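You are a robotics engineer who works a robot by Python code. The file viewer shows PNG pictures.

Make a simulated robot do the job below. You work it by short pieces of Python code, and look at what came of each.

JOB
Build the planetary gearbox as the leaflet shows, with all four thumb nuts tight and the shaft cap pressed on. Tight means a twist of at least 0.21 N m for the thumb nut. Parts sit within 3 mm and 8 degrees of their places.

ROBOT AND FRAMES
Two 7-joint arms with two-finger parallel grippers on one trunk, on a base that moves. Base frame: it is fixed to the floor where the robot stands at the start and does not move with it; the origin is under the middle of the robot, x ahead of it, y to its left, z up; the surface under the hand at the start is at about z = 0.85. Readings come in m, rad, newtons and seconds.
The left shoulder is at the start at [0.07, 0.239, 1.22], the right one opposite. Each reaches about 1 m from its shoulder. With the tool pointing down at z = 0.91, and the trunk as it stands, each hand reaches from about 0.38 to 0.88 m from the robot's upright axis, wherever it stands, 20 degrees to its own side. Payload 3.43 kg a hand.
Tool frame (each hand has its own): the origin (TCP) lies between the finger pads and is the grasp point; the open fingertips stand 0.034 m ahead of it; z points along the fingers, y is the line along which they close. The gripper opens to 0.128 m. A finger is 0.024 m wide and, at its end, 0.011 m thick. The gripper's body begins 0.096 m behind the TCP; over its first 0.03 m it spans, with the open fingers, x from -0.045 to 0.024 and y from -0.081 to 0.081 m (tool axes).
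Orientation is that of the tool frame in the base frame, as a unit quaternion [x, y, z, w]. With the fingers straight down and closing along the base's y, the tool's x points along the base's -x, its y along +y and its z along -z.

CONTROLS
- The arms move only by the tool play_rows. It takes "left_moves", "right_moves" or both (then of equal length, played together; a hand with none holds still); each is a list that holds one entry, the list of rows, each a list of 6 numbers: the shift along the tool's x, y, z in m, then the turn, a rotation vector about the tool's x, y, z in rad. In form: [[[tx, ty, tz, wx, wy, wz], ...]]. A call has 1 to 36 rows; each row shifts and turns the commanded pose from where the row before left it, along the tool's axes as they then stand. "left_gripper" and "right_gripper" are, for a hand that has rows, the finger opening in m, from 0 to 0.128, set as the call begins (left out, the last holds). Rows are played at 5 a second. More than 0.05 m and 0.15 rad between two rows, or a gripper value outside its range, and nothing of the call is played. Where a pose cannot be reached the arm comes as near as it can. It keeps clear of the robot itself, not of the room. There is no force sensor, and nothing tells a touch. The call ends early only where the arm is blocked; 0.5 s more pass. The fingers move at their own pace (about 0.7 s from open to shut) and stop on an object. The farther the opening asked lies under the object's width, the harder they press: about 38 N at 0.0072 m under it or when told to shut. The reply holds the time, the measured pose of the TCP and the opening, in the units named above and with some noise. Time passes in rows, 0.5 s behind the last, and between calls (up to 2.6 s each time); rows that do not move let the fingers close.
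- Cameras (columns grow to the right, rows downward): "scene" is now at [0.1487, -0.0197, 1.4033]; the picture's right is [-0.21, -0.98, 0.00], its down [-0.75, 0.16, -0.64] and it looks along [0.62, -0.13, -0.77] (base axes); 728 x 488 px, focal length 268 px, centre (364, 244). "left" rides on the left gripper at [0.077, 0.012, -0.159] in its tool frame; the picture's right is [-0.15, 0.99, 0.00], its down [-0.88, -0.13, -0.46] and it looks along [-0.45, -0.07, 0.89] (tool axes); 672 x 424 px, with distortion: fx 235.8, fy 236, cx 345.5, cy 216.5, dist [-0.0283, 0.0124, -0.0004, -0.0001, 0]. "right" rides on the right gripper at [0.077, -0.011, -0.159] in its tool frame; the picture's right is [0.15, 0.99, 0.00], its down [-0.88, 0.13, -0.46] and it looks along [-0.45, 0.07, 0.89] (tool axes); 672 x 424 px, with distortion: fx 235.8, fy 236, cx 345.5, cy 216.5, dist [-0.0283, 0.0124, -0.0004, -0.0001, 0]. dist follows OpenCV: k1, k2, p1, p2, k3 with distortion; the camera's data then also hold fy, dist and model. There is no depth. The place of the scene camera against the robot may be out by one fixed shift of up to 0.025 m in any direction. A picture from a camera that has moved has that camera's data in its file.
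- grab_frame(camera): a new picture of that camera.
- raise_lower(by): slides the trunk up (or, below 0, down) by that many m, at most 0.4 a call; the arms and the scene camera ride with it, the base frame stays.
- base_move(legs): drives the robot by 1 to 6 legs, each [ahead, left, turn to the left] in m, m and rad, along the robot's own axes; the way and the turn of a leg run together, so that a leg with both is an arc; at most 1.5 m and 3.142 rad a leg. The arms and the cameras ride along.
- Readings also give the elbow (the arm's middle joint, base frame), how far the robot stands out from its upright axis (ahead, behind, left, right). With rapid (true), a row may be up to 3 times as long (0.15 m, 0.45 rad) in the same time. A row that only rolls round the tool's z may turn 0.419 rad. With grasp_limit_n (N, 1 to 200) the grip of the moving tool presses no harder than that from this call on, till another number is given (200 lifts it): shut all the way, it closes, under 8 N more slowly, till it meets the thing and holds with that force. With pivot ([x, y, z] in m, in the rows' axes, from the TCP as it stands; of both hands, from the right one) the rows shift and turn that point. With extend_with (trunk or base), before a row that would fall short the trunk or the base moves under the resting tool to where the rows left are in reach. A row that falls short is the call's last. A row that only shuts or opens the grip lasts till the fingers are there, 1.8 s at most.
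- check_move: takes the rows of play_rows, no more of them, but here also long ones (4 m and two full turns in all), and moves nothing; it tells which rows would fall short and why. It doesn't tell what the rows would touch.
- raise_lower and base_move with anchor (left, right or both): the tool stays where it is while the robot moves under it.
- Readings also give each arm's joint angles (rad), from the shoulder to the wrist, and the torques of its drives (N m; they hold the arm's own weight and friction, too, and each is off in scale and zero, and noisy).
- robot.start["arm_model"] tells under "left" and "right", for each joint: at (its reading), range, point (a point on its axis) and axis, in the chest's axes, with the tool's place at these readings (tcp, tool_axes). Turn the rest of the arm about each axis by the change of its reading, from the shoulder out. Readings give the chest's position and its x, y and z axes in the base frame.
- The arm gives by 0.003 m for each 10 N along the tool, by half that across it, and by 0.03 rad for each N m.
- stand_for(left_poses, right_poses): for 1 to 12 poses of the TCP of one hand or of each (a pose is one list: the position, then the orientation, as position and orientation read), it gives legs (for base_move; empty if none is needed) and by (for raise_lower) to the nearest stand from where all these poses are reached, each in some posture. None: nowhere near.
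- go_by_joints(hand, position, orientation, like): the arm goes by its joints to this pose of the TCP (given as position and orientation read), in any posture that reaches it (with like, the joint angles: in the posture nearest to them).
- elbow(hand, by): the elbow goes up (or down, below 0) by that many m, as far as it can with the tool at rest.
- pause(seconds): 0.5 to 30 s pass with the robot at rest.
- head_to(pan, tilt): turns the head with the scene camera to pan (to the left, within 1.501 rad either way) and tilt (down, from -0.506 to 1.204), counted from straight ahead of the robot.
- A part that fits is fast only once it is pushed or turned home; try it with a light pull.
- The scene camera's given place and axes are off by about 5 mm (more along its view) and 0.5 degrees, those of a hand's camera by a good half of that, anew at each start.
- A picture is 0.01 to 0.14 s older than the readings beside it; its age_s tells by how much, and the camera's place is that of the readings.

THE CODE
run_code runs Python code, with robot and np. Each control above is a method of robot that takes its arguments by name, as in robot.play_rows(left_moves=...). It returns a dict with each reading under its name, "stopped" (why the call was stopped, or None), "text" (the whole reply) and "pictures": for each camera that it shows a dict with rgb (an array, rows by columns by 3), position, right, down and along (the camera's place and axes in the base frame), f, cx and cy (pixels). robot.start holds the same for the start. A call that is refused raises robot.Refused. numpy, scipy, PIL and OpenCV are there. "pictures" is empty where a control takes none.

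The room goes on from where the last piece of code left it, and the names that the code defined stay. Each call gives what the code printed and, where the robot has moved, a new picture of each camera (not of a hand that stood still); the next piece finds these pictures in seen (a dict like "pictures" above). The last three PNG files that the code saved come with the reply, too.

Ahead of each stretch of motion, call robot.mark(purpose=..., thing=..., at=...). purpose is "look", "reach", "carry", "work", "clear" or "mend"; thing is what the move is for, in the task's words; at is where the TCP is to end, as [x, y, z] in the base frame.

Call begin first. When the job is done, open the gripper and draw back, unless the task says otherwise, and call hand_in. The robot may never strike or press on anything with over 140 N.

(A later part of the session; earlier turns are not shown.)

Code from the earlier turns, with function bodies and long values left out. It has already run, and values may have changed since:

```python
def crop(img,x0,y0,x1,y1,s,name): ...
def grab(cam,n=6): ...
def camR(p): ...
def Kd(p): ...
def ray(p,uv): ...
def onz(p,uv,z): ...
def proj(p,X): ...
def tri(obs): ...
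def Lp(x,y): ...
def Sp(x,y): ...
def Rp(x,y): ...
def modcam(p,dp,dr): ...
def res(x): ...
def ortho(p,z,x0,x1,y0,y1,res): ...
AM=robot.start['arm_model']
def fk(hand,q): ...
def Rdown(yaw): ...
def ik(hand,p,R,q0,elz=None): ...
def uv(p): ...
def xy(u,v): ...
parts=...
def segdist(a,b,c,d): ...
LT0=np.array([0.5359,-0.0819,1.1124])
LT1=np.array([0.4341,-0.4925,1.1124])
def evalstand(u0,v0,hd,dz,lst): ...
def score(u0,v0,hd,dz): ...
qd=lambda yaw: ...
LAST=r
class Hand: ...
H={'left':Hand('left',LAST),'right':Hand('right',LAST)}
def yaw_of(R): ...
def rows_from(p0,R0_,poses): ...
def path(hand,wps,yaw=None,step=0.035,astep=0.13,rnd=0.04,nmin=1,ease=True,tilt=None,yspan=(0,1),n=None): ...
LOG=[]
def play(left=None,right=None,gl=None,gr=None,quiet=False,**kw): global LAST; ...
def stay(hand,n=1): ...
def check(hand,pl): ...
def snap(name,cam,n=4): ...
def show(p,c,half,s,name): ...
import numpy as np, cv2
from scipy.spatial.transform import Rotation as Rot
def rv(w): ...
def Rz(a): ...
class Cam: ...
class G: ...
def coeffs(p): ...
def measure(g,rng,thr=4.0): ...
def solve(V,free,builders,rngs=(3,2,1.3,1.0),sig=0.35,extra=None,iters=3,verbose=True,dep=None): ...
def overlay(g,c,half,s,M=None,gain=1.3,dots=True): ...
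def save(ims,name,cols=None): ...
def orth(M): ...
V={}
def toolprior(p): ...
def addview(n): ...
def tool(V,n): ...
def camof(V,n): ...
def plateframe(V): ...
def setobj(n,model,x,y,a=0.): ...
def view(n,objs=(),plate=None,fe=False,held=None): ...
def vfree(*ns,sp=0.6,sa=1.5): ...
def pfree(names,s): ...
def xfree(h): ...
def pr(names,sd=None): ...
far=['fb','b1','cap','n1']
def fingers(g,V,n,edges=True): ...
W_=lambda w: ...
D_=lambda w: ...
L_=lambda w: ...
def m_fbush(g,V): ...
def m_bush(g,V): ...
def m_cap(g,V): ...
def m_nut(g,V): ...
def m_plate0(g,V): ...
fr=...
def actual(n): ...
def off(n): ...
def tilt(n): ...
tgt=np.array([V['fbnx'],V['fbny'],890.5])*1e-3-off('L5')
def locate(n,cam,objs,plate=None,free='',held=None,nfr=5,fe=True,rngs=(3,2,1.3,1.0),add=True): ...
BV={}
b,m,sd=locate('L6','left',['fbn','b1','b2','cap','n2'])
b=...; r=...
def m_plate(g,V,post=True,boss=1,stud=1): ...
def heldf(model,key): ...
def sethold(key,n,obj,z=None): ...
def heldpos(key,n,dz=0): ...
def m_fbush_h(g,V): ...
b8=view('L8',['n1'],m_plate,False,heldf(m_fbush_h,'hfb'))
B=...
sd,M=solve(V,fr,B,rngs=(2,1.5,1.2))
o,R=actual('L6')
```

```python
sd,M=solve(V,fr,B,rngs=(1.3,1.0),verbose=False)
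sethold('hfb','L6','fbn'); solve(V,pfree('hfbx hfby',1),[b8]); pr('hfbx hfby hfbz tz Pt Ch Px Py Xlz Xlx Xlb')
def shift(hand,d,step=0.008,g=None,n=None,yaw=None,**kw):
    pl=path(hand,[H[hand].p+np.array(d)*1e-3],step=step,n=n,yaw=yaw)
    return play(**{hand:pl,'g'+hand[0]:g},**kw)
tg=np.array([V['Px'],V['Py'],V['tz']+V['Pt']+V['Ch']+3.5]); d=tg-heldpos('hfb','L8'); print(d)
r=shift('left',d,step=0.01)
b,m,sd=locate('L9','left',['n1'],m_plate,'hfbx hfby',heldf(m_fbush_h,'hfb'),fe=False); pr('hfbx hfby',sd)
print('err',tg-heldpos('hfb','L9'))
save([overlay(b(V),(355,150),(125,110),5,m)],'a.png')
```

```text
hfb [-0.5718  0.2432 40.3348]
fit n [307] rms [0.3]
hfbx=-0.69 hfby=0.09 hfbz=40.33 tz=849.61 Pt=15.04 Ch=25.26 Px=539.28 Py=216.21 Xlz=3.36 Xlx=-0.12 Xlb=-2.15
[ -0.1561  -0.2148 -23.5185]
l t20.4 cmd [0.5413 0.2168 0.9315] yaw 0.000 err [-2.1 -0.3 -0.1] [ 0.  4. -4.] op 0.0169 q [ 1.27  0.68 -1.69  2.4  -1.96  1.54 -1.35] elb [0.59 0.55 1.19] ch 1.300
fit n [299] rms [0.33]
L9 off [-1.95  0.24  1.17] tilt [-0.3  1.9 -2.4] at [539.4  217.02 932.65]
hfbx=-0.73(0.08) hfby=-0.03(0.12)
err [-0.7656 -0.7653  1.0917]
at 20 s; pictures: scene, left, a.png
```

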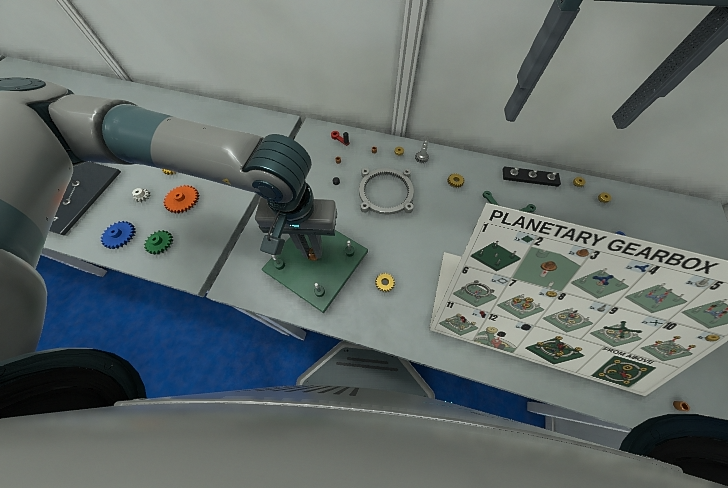

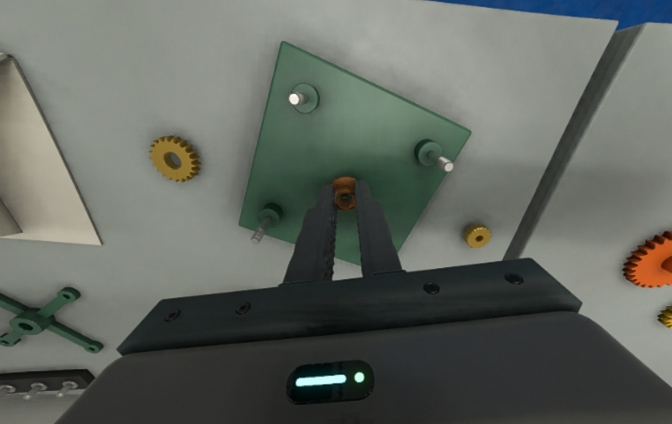

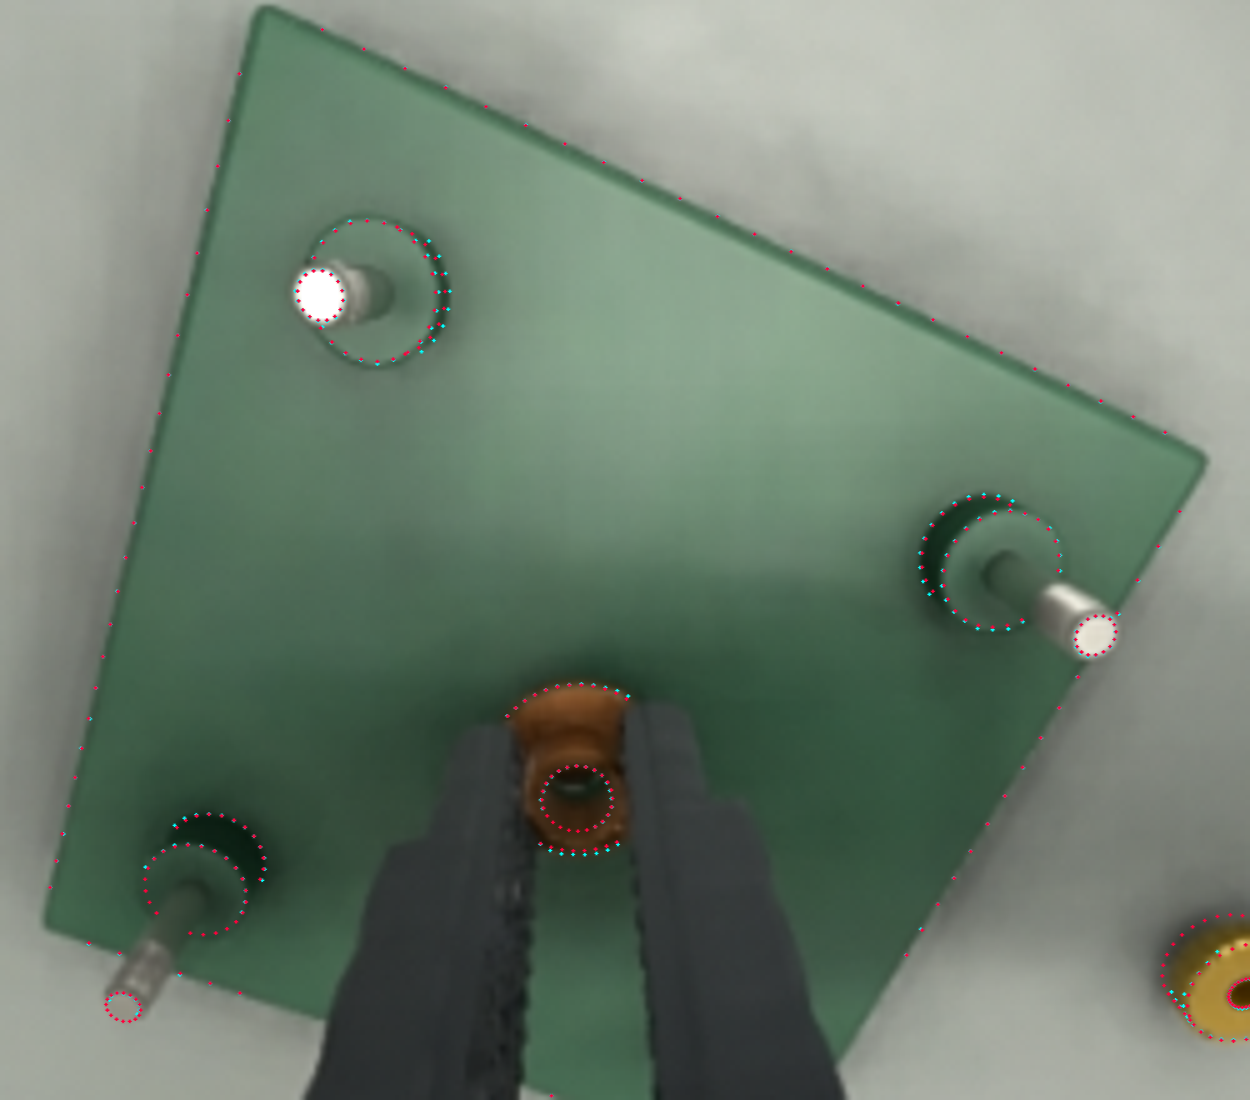

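```python
robot.mark(purpose='work',thing='flanged bush on the centre post',at=[0.5393,0.2162,0.905])
cur=H['left'].p
r=play(left=path('left',[cur+np.array([-0.77,-0.77,-1])*1e-3,cur+np.array([-0.77,-0.77,-9])*1e-3],step=0.003,rnd=0.0005,ease=False))
b,m,sd=locate('L10','left',['n1'],m_plate,'hfbx hfby',heldf(m_fbush_h,'hfb'),fe=False); pr('hfbx hfby',sd)
print('err',tg-heldpos('hfb','L10'),r['left_joint torques'])
save([overlay(b(V),(345,190),(45,35),8,m,gain=1.7),overlay(b(V),(345,190),(45,35),8,dots=False,gain=2.2)],'a.png')
```

```text
l t21.6 cmd [0.5406 0.216  0.9225] yaw 0.000 err [-0.4  0.1  2.5] [-2.  6. -2.] op 0.0169 q [ 1.25  0.68 -1.7   2.39 -1.98  1.54 -1.36] elb [0.58 0.55 1.19] ch 1.300
fit n [304] rms [0.34]
L10 off [-1.72  0.33  2.32] tilt [-1.9  3.1 -3.3] at [538.85 216.34 924.8 ]
hfbx=-0.64(0.07) hfby=0.10(0.10)
err [-0.092  -0.1496  8.9474] [19.96, 4.14, 6.59, 2.75, -0.4, 0.28, -0.08]
at 22 s; pictures: scene, left, a.png
```

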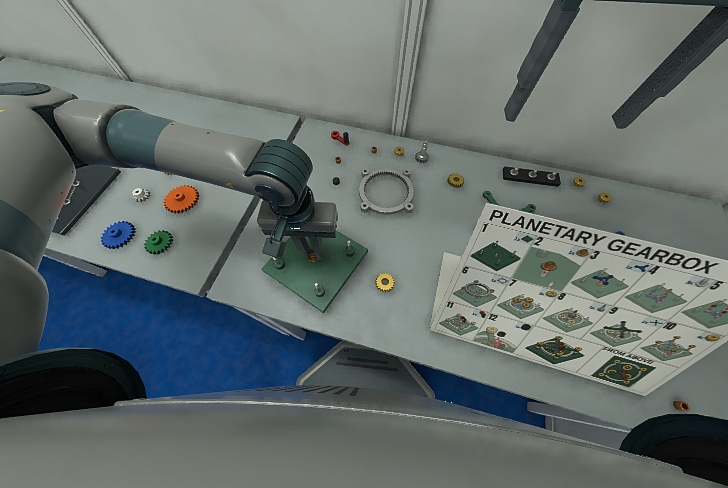

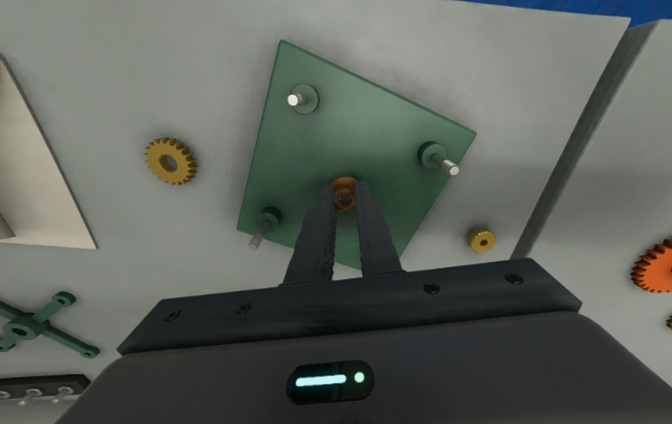

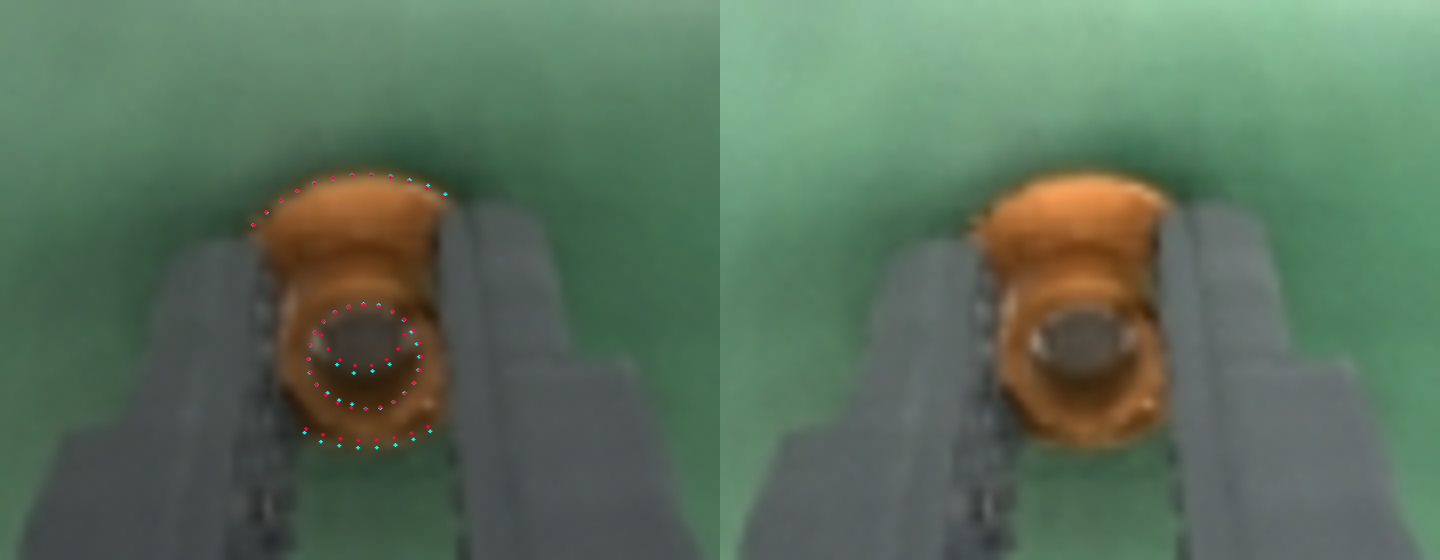

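```python
r=shift('left',[0,0,-17],step=0.005)
b,m,sd=locate('L11','left',['n1'],m_plate,'hfbx hfby',heldf(m_fbush_h,'hfb'),fe=False); pr('hfbx hfby',sd)
tg2=np.array([V['Px'],V['Py'],V['tz']+V['Pt']])
print('err',tg2-heldpos('hfb','L11'),r['left_joint torques'])
for l in LOG[-6:]: print(np.round(l[4],1),l[8])
save([overlay(b(V),(345,190),(45,35),8,m,gain=1.7),overlay(b(V),(345,190),(45,35),8,dots=False,gain=2.2)],'a.png')
```

```text
l t22.8 cmd [0.5406 0.216  0.9055] yaw 0.000 err [-1.2 -0.3  1. ] [-2.  4. -2.] op 0.0169 q [ 1.22  0.68 -1.71  2.37 -2.02  1.52 -1.36] elb [0.58 0.55 1.17] ch 1.300
fit n [278] rms [0.36]
L11 off [-1.78  0.29  2.42] tilt [-0.7  2.6 -2.3] at [538.79 216.31 907.9 ]
hfbx=-0.54(0.09) hfby=0.18(0.14)
err [ 0.0504 -0.2464 -2.9112] [18.73, 4.0, 5.54, 2.99, -0.22, 0.24, -0.02]
[-1.  -0.2 -0.7] [24.57, 3.58, 8.2, 1.96, -0.13, -0.04, 0.03]
[-0.9 -0.1 -1.1] [25.27, 3.56, 8.77, 1.4, 0.08, 0.1, -0.02]
[-2.6 -1.2  1.7] [19.62, 2.12, 6.46, 3.16, -0.09, -0.04, 0.05]
[-2.1 -0.3 -0.1] [19.59, 2.42, 6.14, 3.28, -0.06, -0.03, 0.07]
[-0.4  0.1  2.5] [19.96, 4.14, 6.59, 2.75, -0.4, 0.28, -0.08]
[-1.2 -0.3  1. ] [18.73, 4.0, 5.54, 2.99, -0.22, 0.24, -0.02]
at 23 s; pictures: scene, left, a.png
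```

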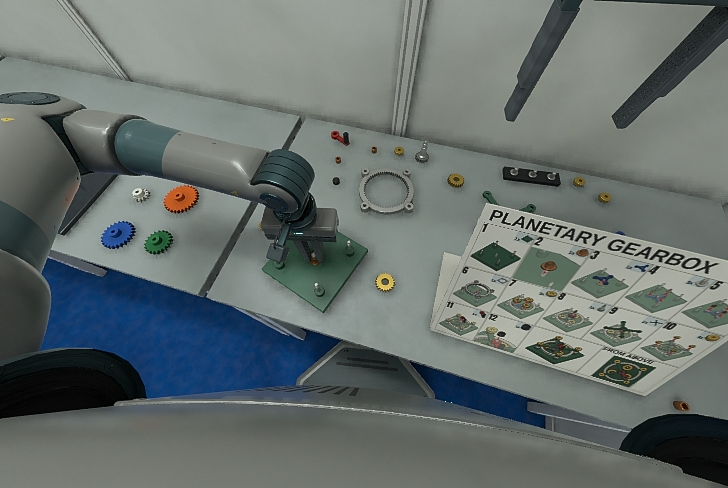

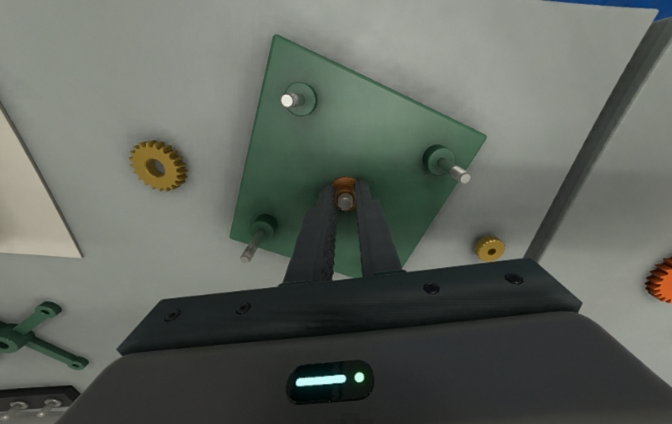

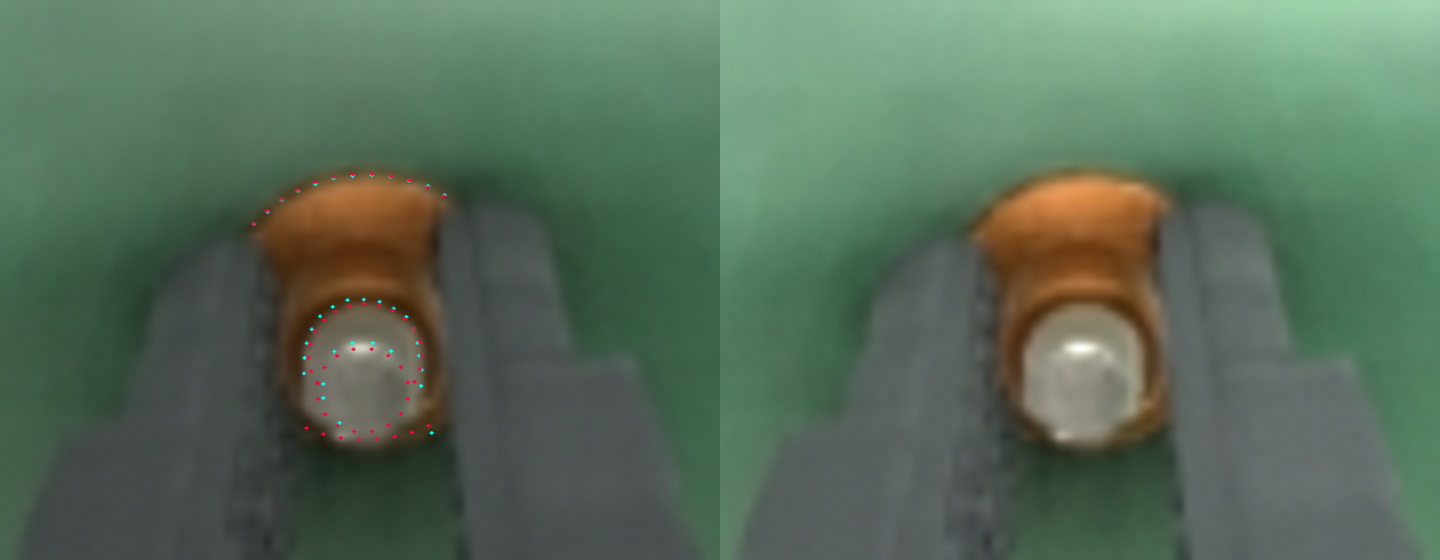

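```python
r=shift('left',[0,0,-6],step=0.003)
b,m,sd=locate('L12','left',['n1'],m_plate,'hfbx hfby',heldf(m_fbush_h,'hfb'),fe=False); pr('hfbx hfby',sd)
print('err',tg2-heldpos('hfb','L12'),r['left_joint torques'])
save([overlay(b(V),(345,190),(45,35),8,m,gain=1.7),overlay(b(V),(345,190),(45,35),8,dots=False,gain=2.2)],'a.png')
```

```text
l t23.7 cmd [0.5406 0.216  0.8995] yaw 0.000 err [-1.4 -0.5  5.6] [ 2.  2. -2.] op 0.017 q [ 1.22  0.67 -1.72  2.37 -2.03  1.52 -1.37] elb [0.57 0.55 1.18] ch 1.300
fit n [275] rms [0.36]
L12 off [-1.9   0.35  6.25] tilt [ 0.3  0.2 -1.7] at [538.68 216.37 905.73]
hfbx=-0.86(0.10) hfby=0.07(0.16)
err [-0.2424 -0.2364 -0.7465] [14.92, 3.19, 3.93, 1.16, -0.36, -0.46, -0.02]
at 24 s; pictures: scene, a.png
```

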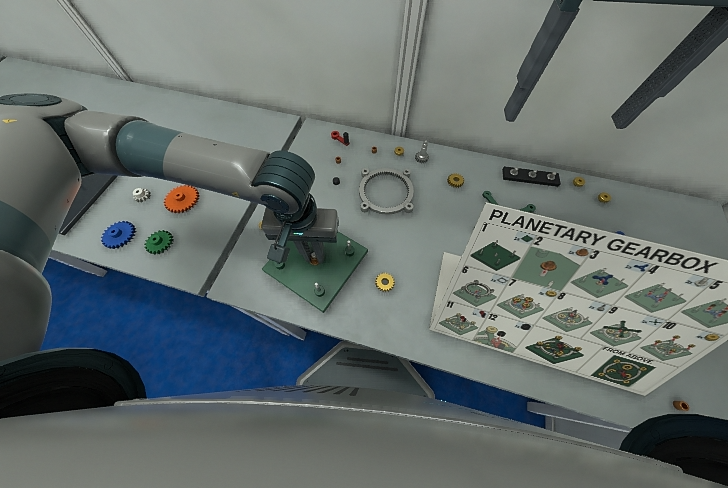

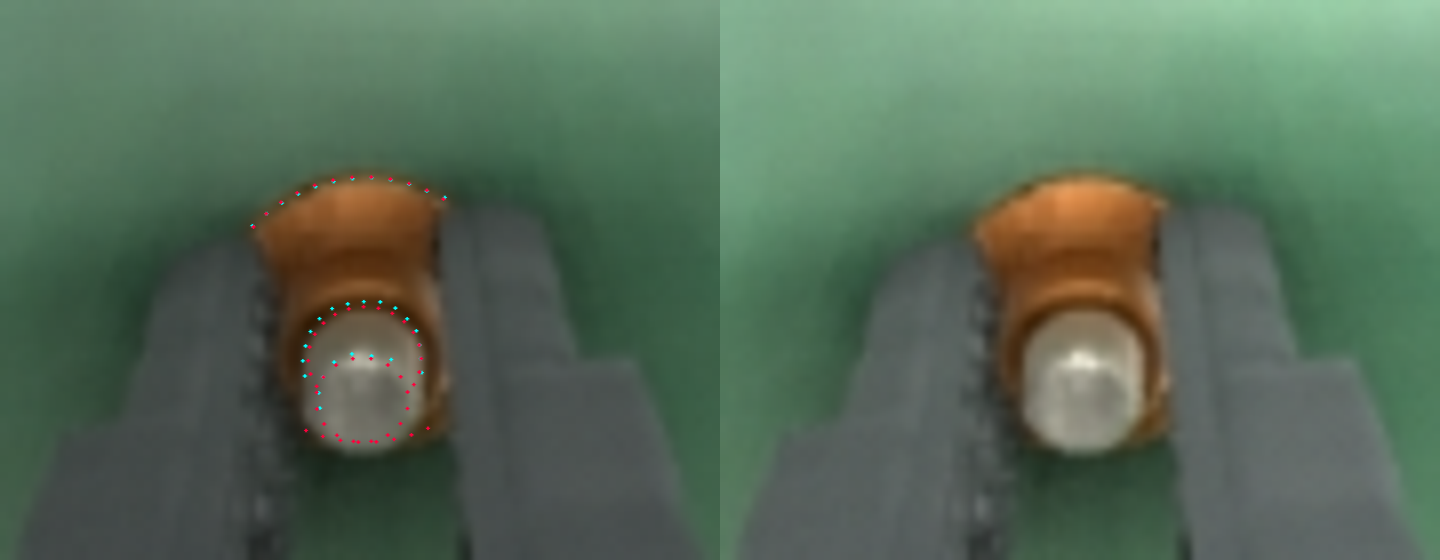

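```python
def chest():
    return np.array(LAST['chest position']),Rot.from_euler('z',-0.05).as_matrix()@Rot.from_euler('y',0.004).as_matrix()
def simik(hand,q,pl,dz=0.):
    c,Rc=chest(); c=c+[0,0,dz]; q=np.array(q,float); out=[]; rg=np.array(AM[hand]['range'])
    for p,R,_ in pl:
        for it in range(4):
            t,Rt,pts,ax=fk(hand,q); e=np.r_[Rc.T@(p-c)-t,Rot.from_matrix(Rc.T@R@Rt.T).as_rotvec()]
            J=np.r_[np.cross(ax,t-pts).T,ax.T]; q=q+np.linalg.pinv(J,1e-3)@e
        t,Rt,pts,ax=fk(hand,q); out.append((q.copy(),pts@Rc.T+c))
    return out
class tmp:
    def __init__(s,hand,p,yaw): s.h=H[hand]; s.n=(np.array(p,float),Rdown(yaw),yaw)
    def __enter__(s): s.o=(s.h.p,s.h.R,s.h.yaw); s.h.p,s.h.R,s.h.yaw=s.n
    def __exit__(s,*a): s.h.p,s.h.R,s.h.yaw=s.o
with tmp('left',[0.7031,0.3282,1.2807],-0.051): pl=path('left',[[0.82,0.292,1.05],[0.836,0.287,0.945]],yaw=0.0)
o=simik('left',[1.745,0.805,-1.19,1.864,-1.288,2.009,-1.997],pl); print(o[-1][0],o[-1][1][3],'real [1.38 0.63 -1.58 1.5 -1.72 1.44 -2.22] 1.23')
with tmp('left',[0.7904,0.3383,0.8901],0): pl=path('left',[[0.7904,0.3383,0.99],[0.5415,0.217,0.995],[0.5415,0.217,0.955]])
o=simik('left',[1.29,0.76,-1.6,1.62,-1.79,1.36,-2.21],pl); print(o[-1][0],o[-1][1][3],'real [1.3 0.68 -1.64 2.43 -1.89 1.58 -1.33] 1.20')
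def clr(hand,pl,q=None,dz=0.):
    o=simik(hand,LAST[hand+'_joint angles'] if q is None else q,pl,dz); rg=np.array(AM[hand]['range'])
    cl=[min(segdist(W[1],W[2],LT0,LT1),segdist(W[2],W[3],LT0,LT1),segdist(W[3],W[4],LT0,LT1),segdist(W[4],W[5],LT0,LT1),segdist(W[3],W[5],LT0,LT1)) for _,W in o]
    ch=[min(segdist(p+R@[0,-.07,-.11],p+R@[0,.07,-.11],LT0,LT1),segdist(p+R@[0.1,0,-.17],p+R@[0,0,-.2],LT0,LT1),segdist(p+R@[0,0,.034],p+R@[0,0,-.24],LT0,LT1)) for p,R,_ in pl]
    mg=np.min([np.minimum(q-rg[:,0],rg[:,1]-q) for q,_ in o[1:] or o],0)
    print(hand,'rows',len(pl),'arm clr %.3f hand clr %.3f'%(min(cl),min(ch)),'q',np.round(o[-1][0],2),'elb',np.round(o[-1][1][3],2),'margin',np.round(mg,2)); return o[-1][0]
for dz in (0,0.05,0.09):
    print(dz)
    for k,yw in (('carrier',-0.3),('pinA',-0.3),('nut3',-0.3),('bridge',-0.3)):
        x,y=parts[k]
        with tmp('right',H['right'].p+[0,0,dz],-0.051): pl=path('right',[[x,y,1.17+dz],[x,y,0.888]],yaw=yw)
        clr('right',pl,dz=dz)
```

```text
[ 1.2845  0.6068 -1.415   1.4537 -1.8022  1.5335 -2.2588] [0.598  0.5264 1.2011] real [1.38 0.63 -1.58 1.5 -1.72 1.44 -2.22] 1.23
[ 1.296   0.6771 -1.6414  2.4045 -1.8944  1.5678 -1.3562] [0.583  0.5525 1.2024] real [1.3 0.68 -1.64 2.43 -1.89 1.58 -1.33] 1.20
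0
right rows 25 arm clr 0.091 hand clr 0.073 q [ 0.92  1.37 -1.28  1.61 -1.71  1.24 -2.65] elb [ 0.28 -0.57  1.24] margin [ 1.39  1.11  1.29  0.39  1.15 -0.01  0.28]
right rows 23 arm clr 0.066 hand clr 0.131 q [ 1.11  0.82 -1.2   1.15 -1.86  1.46 -2.6 ] elb [ 0.48 -0.46  1.17] margin [ 1.39  1.19  1.37  0.42  1.   -0.02  0.35]
right rows 25 arm clr 0.070 hand clr 0.130 q [ 1.04  1.01 -1.16  1.14 -1.8   1.41 -2.8 ] elb [ 0.41 -0.51  1.18] margin [ 1.39  1.2   1.4   0.41  1.07 -0.02  0.15]
right rows 16 arm clr 0.041 hand clr 0.079 q [ 0.99  0.93 -1.26  1.87 -1.94  1.51 -2.  ] elb [ 0.43 -0.49  1.16] margin [ 1.4   1.2   1.31  0.41  0.92 -0.    0.95]
0.05
right rows 27 arm clr 0.100 hand clr 0.073 q [ 0.86  1.32 -1.31  1.54 -1.74  1.14 -2.66] elb [ 0.3  -0.56  1.27] margin [ 1.39  1.11  1.26  0.39  1.13 -0.01  0.27]
right rows 25 arm clr 0.093 hand clr 0.170 q [ 1.05  0.78 -1.21  1.06 -1.88  1.38 -2.64] elb [ 0.48 -0.44  1.2 ] margin [ 1.39  1.18  1.36  0.42  0.98 -0.02  0.34]
right rows 27 arm clr 0.093 hand clr 0.170 q [ 0.98  0.97 -1.17  1.05 -1.81  1.33 -2.84] elb [ 0.42 -0.5   1.21] margin [ 1.39  1.2   1.39  0.41  1.06 -0.02  0.14]
right rows 18 arm clr 0.064 hand clr 0.080 q [ 0.93  0.9  -1.29  1.8  -2.    1.43 -2.02] elb [ 0.43 -0.48  1.18] margin [ 1.4   1.2   1.28  0.41  0.86 -0.    0.94]
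0.09
right rows 28 arm clr 0.107 hand clr 0.073 q [ 0.82  1.27 -1.33  1.47 -1.75  1.07 -2.67] elb [ 0.31 -0.56  1.29] margin [ 1.39  1.11  1.24  0.39  1.11 -0.01  0.26]
right rows 26 arm clr 0.113 hand clr 0.205 q [ 1.01  0.73 -1.22  0.97 -1.89  1.31 -2.68] elb [ 0.49 -0.43  1.22] margin [ 1.39  1.13  1.35  0.42  0.97 -0.02  0.32]
right rows 29 arm clr 0.111 hand clr 0.204 q [ 0.94  0.92 -1.18  0.96 -1.81  1.26 -2.88] elb [ 0.43 -0.48  1.23] margin [ 1.39  1.2   1.39  0.41  1.05 -0.02  0.12]
right rows 19 arm clr 0.080 hand clr 0.080 q [ 0.88  0.87 -1.31  1.73 -2.05  1.37 -2.04] elb [ 0.43 -0.47  1.21] margin [ 1.4   1.2   1.26  0.41  0.82 -0.    0.93]
at 24 s; pictures: none, as the robot has not moved
```

```python
c,Rc=chest(); q0=np.array(LAST['right_joint angles'])
for up in (0.06,0.1,0.14):
    q1,e,pts=ik('right',Rc.T@(H['right'].p-c),Rc.T@H['right'].R,q0,elz=1.327+up-c[2]); print(up,np.round(q1,2),pts[3]+[0,0,c[2]])
    for k,yw in (('carrier',-0.45),('pinA',-0.3),('bridge',-0.3)):
        x,y=parts[k]; clr('right',path('right',[[x+0.02,y+0.02,1.17],[x,y,0.888]],yaw=yw),q=q1)
robot.mark(purpose='clear',thing='flanged bush',at=[0.54,0.216,0.98])
r=play(left=path('left',[H['left'].p+[0,0,0.004]],n=2),gl=0.036)
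cur=H['left'].p
r=play(left=path('left',[cur+[0,0,0.075]],step=0.03))
b,m,sd=locate('L13','left',['n1'],m_plate,'',None)
save([overlay(b(V),(345,170),(45,35),10,dots=False,gain=1.5)],'a.png')
```

```text
0.06 [ 1.82  0.83 -1.37  2.12 -1.21  1.81 -1.79] [ 0.3655 -0.5346  1.3867]
right rows 24 arm clr 0.099 hand clr 0.077 q [ 1.26  1.38 -1.68  1.61 -1.65  1.16 -2.49] elb [ 0.29 -0.57  1.26] margin [1.15 1.13 0.88 0.39 1.21 0.15 0.41]
right rows 23 arm clr 0.107 hand clr 0.131 q [ 1.27  0.84 -1.54  1.15 -1.68  1.32 -2.58] elb [ 0.49 -0.46  1.21] margin [1.16 1.24 1.03 0.42 1.19 0.18 0.37]
right rows 16 arm clr 0.096 hand clr 0.082 q [ 1.25  0.95 -1.62  1.87 -1.85  1.33 -1.94] elb [ 0.45 -0.49  1.21] margin [1.17 1.25 0.94 0.42 1.02 0.2  0.95]
0.1 [ 1.98  0.84 -1.58  2.12 -1.18  1.68 -1.84] [ 0.3481 -0.5375  1.4264]
right rows 24 arm clr 0.105 hand clr 0.077 q [ 1.46  1.37 -1.93  1.61 -1.62  1.1  -2.48] elb [ 0.3  -0.57  1.28] margin [0.99 1.13 0.63 0.39 1.25 0.22 0.41]
right rows 23 arm clr 0.133 hand clr 0.131 q [ 1.38  0.84 -1.75  1.15 -1.55  1.23 -2.57] elb [ 0.5  -0.46  1.24] margin [0.99 1.24 0.81 0.42 1.31 0.29 0.37]
right rows 16 arm clr 0.123 hand clr 0.082 q [ 1.41  0.94 -1.85  1.87 -1.79  1.21 -1.91] elb [ 0.46 -0.49  1.25] margin [1.01 1.26 0.72 0.42 1.07 0.32 0.93]
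0.14 [ 2.15  0.83 -1.79  2.12 -1.13  1.56 -1.9 ] [ 0.3305 -0.5343  1.4662]
right rows 24 arm clr 0.110 hand clr 0.077 q [ 1.65  1.35 -2.17  1.61 -1.58  1.05 -2.48] elb [ 0.31 -0.57  1.29] margin [0.82 1.14 0.4  0.39 1.28 0.27 0.4 ]
right rows 23 arm clr 0.156 hand clr 0.131 q [ 1.49  0.82 -1.96  1.15 -1.43  1.14 -2.58] elb [ 0.51 -0.46  1.26] margin [0.83 1.22 0.6  0.42 1.43 0.41 0.35]
right rows 16 arm clr 0.143 hand clr 0.082 q [ 1.56  0.9  -2.07  1.87 -1.74  1.09 -1.88] elb [ 0.48 -0.48  1.28] margin [0.84 1.25 0.5  0.42 1.13 0.45 0.91]
l t24.6 cmd [0.5406 0.216  0.9035] yaw 0.000 err [-2.2  0.5  0.6] [ 2.  4. -2.] op 0.036 q [ 1.22  0.67 -1.72  2.37 -2.03  1.52 -1.36] elb [0.58 0.55 1.17] ch 1.300
l t26.0 cmd [0.5406 0.216  0.9785] yaw 0.000 err [-1.4 -0.9  1.6] [ 2.  4. -2.] op 0.036 q [ 1.34  0.68 -1.61  2.45 -1.83  1.59 -1.32] elb [0.59 0.55 1.22] ch 1.300
fit n [382] rms [0.3]
L13 off [-1.78 -0.12  0.66] tilt [ 0.1 -0.1 -2. ] at [538.79 215.9  979.14]
at 26 s; pictures: scene, left, a.png
```

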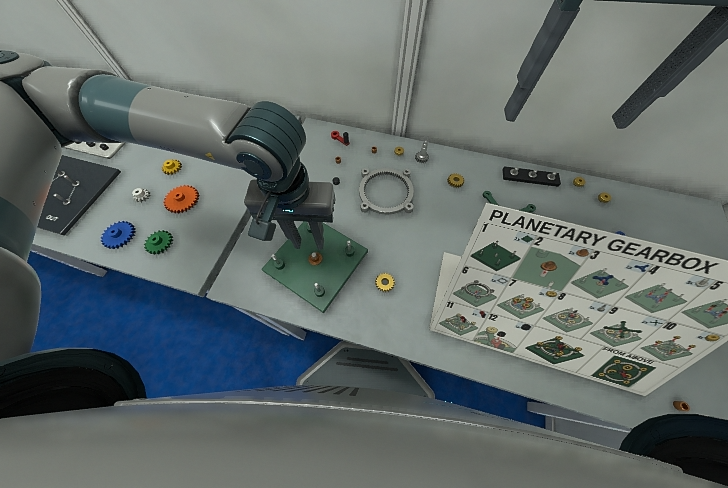

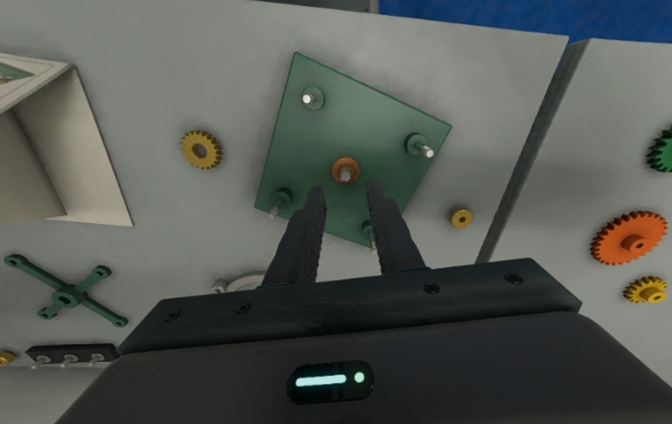

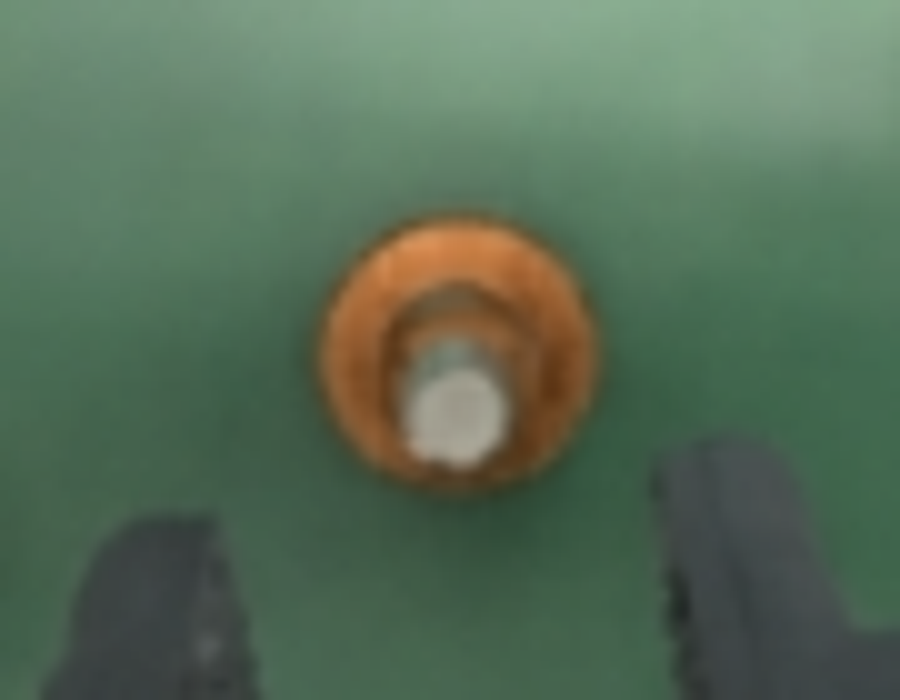

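```python
robot.mark(purpose='reach',thing='carrier',at=[0.604,-0.539,0.888])
r=robot.elbow(hand='right',by=0.12); LAST=r; print(r['right_joint angles'],r['right_elbow'],r['right_position'],r['stopped'])
plr=path('right',[[0.625,-0.53,1.17],[0.604,-0.539,0.945]],yaw=-0.45,step=0.04,rnd=0.08)
pll=path('left',[[0.80,0.195,1.0],[0.8597,0.192,0.935]],n=len(plr),rnd=0.06)
clr('right',plr); clr('left',pll)
r=play(left=pll,right=plr,gl=0.034,gr=0.085)
snap('R3','right',6); addview('R3'); snap('L14','left',5); addview('L14')
save([overlay(view('R3',[],None,True)(V),(345,180),(75,55),8,gain=1.6)],'a.png')
```

```text
[2.075, 0.836, -1.676, 2.126, -1.143, 1.627, -1.859] [0.466, -0.465, 1.4434] [0.6102, -0.156, 1.239] None
right rows 19 arm clr 0.136 hand clr 0.078 q [ 1.66  1.41 -2.    1.67 -1.59  1.23 -2.48] elb [ 0.29 -0.57  1.29] margin [0.9  1.14 0.57 0.39 1.27 0.24 0.42]
left rows 19 arm clr 0.315 hand clr 0.229 q [ 1.37  0.4  -1.57  1.28 -1.72  1.44 -2.2 ] elb [0.64 0.44 1.22] margin [1.53 0.8  0.96 0.12 1.05 0.43 0.8 ]
l t32.7 cmd [0.8597 0.192  0.935 ] yaw 0.000 err [-2.9  0.4  1.5] [ 2.  4. -2.] op 0.0343 q [ 1.38  0.42 -1.58  1.32 -1.72  1.44 -2.18] elb [0.64 0.45 1.22] ch 1.300
r t32.7 cmd [ 0.604 -0.539  0.945] yaw -0.450 err [0.7 0.6 0.8] [2. 2. 2.] op 0.0852 q [ 1.65  1.42 -1.98  1.69 -1.6   1.24 -2.48] elb [ 0.28 -0.58  1.3 ] ch 1.300
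at 33 s; pictures: scene, right, left, a.png
```

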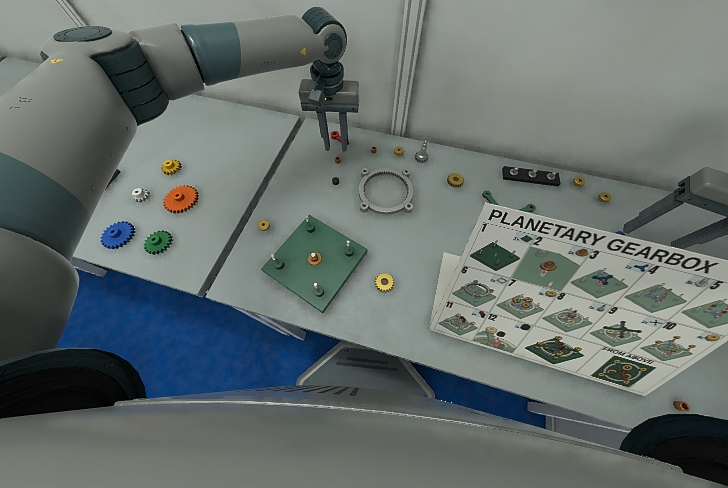

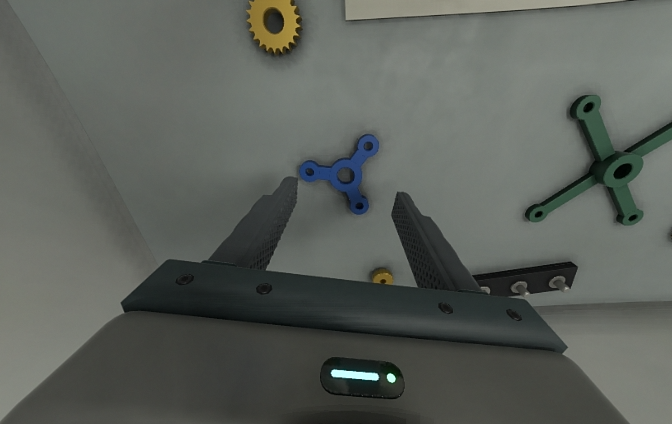

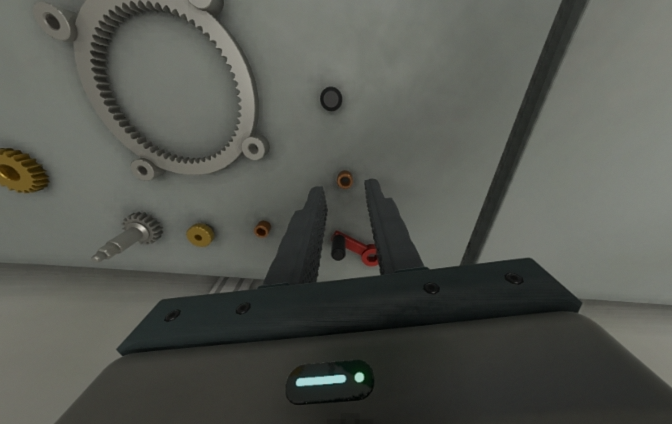

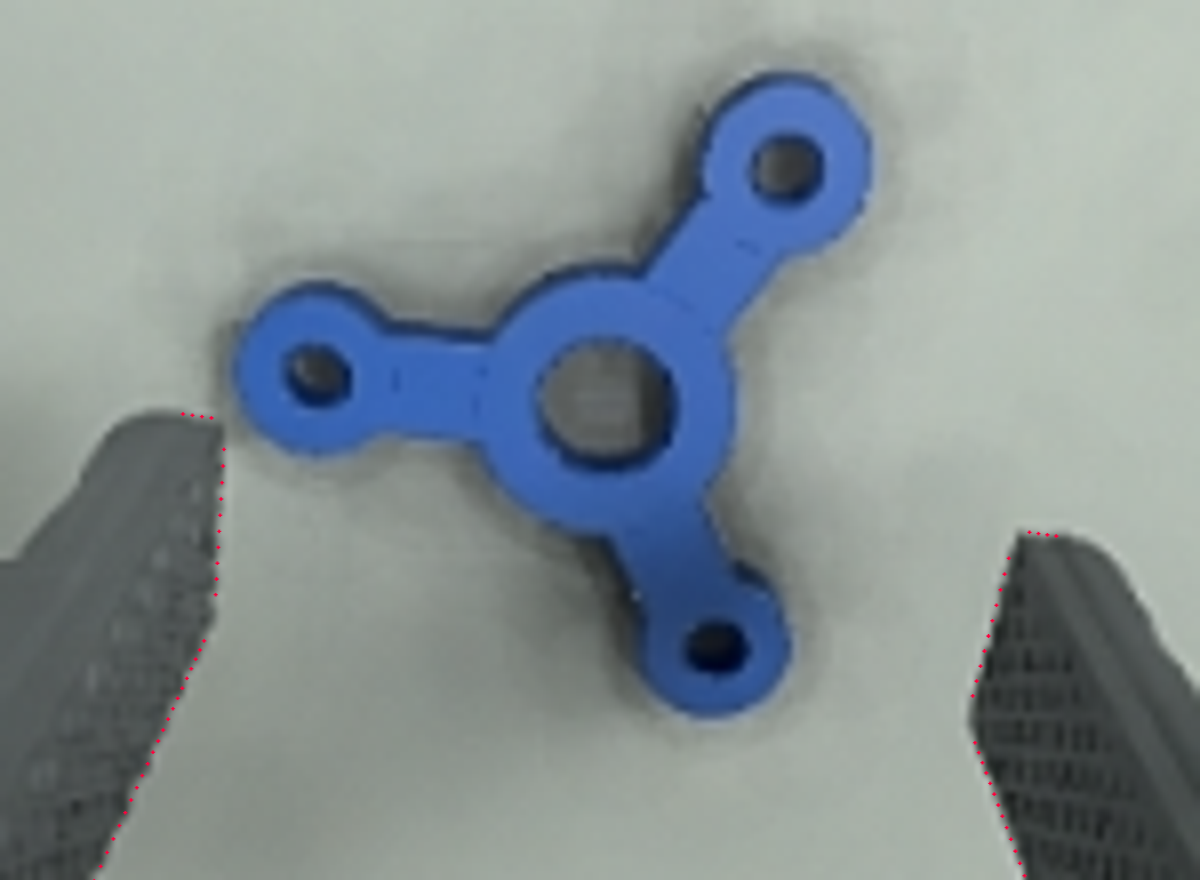

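```python
V.update(cO=39.,cR=18.,ci=9.3,cb=11.5,ch=4.8,cw=7.,cT=8.)
B_=lambda w:(w,'blue')
def m_carrier(g,V,holes=(1,1,1),bore=1):
    T=V['cT']; a_h=np.arcsin(V['cw']/V['cR'])+.08; a_b=np.arcsin(V['cw']/V['cb'])+.12
    o0,R0_,tg,on=g.o,g.R,g.tag,g.on
    g.cyl(0,0,V['cR'],0,T,hole=V['ci'],top=0,bot=0,sil=0,hw=D_(.7) if bore else 0,n=24)
    for k in range(3):
        g.frame(o0,R0_@Rz(k*2*np.pi/3),tg,on)
        g.cyl(V['cO'],0,V['cb'],0,T,hole=V['ch'],top=0,bot=0,sil=0,hw=D_(1) if holes[k] else 0,n=16,nm='p%d'%k)
        g.box(V['cR']-3,V['cO']-V['cb']+3,-V['cw'],V['cw'],0,T)
        g.circ(V['cO'],0,T,V['cb'],24,B_(1),a0=-np.pi+a_b,a1=np.pi-a_b,nm='o'); g.circ(0,0,T,V['cR'],10,B_(1),a0=a_h,a1=2*np.pi/3-a_h,nm='hub')
        g.seg([V['cR'],-V['cw'],T],[V['cO']-V['cb'],-V['cw'],T],4,B_(1)); g.seg([V['cO']-V['cb'],V['cw'],T],[V['cR'],V['cw'],T],4,B_(1))
        g.circ(V['cO'],0,0,V['cb'],24,D_(.3),a0=-np.pi+a_b,a1=np.pi-a_b,nm='ob')
    g.frame(o0,R0_,tg,on)
c=camof(V,'R3'); f=lambda x,y:(270+x/8-.5,125+y/8-.5)
C=c.onz(f(608,403),858); hs=[c.onz(f(*p),858) for p in ((318,375),(787,168),(716,647))]
print(C,[(np.linalg.norm(h-C),np.degrees(np.arctan2(*(h-C)[1::-1]))) for h in hs])
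setobj('car',m_carrier,C[0],C[1],np.arctan2(*(hs[0]-C)[1::-1]))
b3=view('R3',['car'],None,True)
sd,M=solve(V,{**vfree('R3'),**pfree('carx cary',3),'cara':(V['cara'],30),**pfree('cO cR ci cb ch cw cT',1)},[b3]); pr('carx cary cara cO cR ci cb ch cw cT',sd)
save([overlay(b3(V),(345,180),(75,55),8,M[0],gain=1.6)],'a.png')
save([overlay(b3(V),(595,160),(77,75),6,dots=False,gain=1.6),overlay(b3(V),(275,35),(35,35),12,dots=False,gain=1.6)],'b.png')
save([overlay(b3(V),(525,280),(60,25),10,dots=False,gain=1.9)],'c.png')
```

```text
[ 601.2055 -537.991   858.    ] [(np.float64(38.943168695949886), np.float64(-113.01329597476844)), (np.float64(38.35078900648852), np.float64(126.35486633230447)), (np.float64(39.20553811619263), np.float64(6.0195334791509465))]
fit n [302] rms [0.21]
carx=601.83(0.65) cary=-538.49(0.61) cara=-1983.13(1.92) cO=38.91(0.14) cR=17.93(0.10) ci=9.84(0.11) cb=11.00(0.07) ch=4.59(0.07) cw=6.99(0.09) cT=7.70(0.63)
at 33 s; pictures: a.png, b.png, c.png
```

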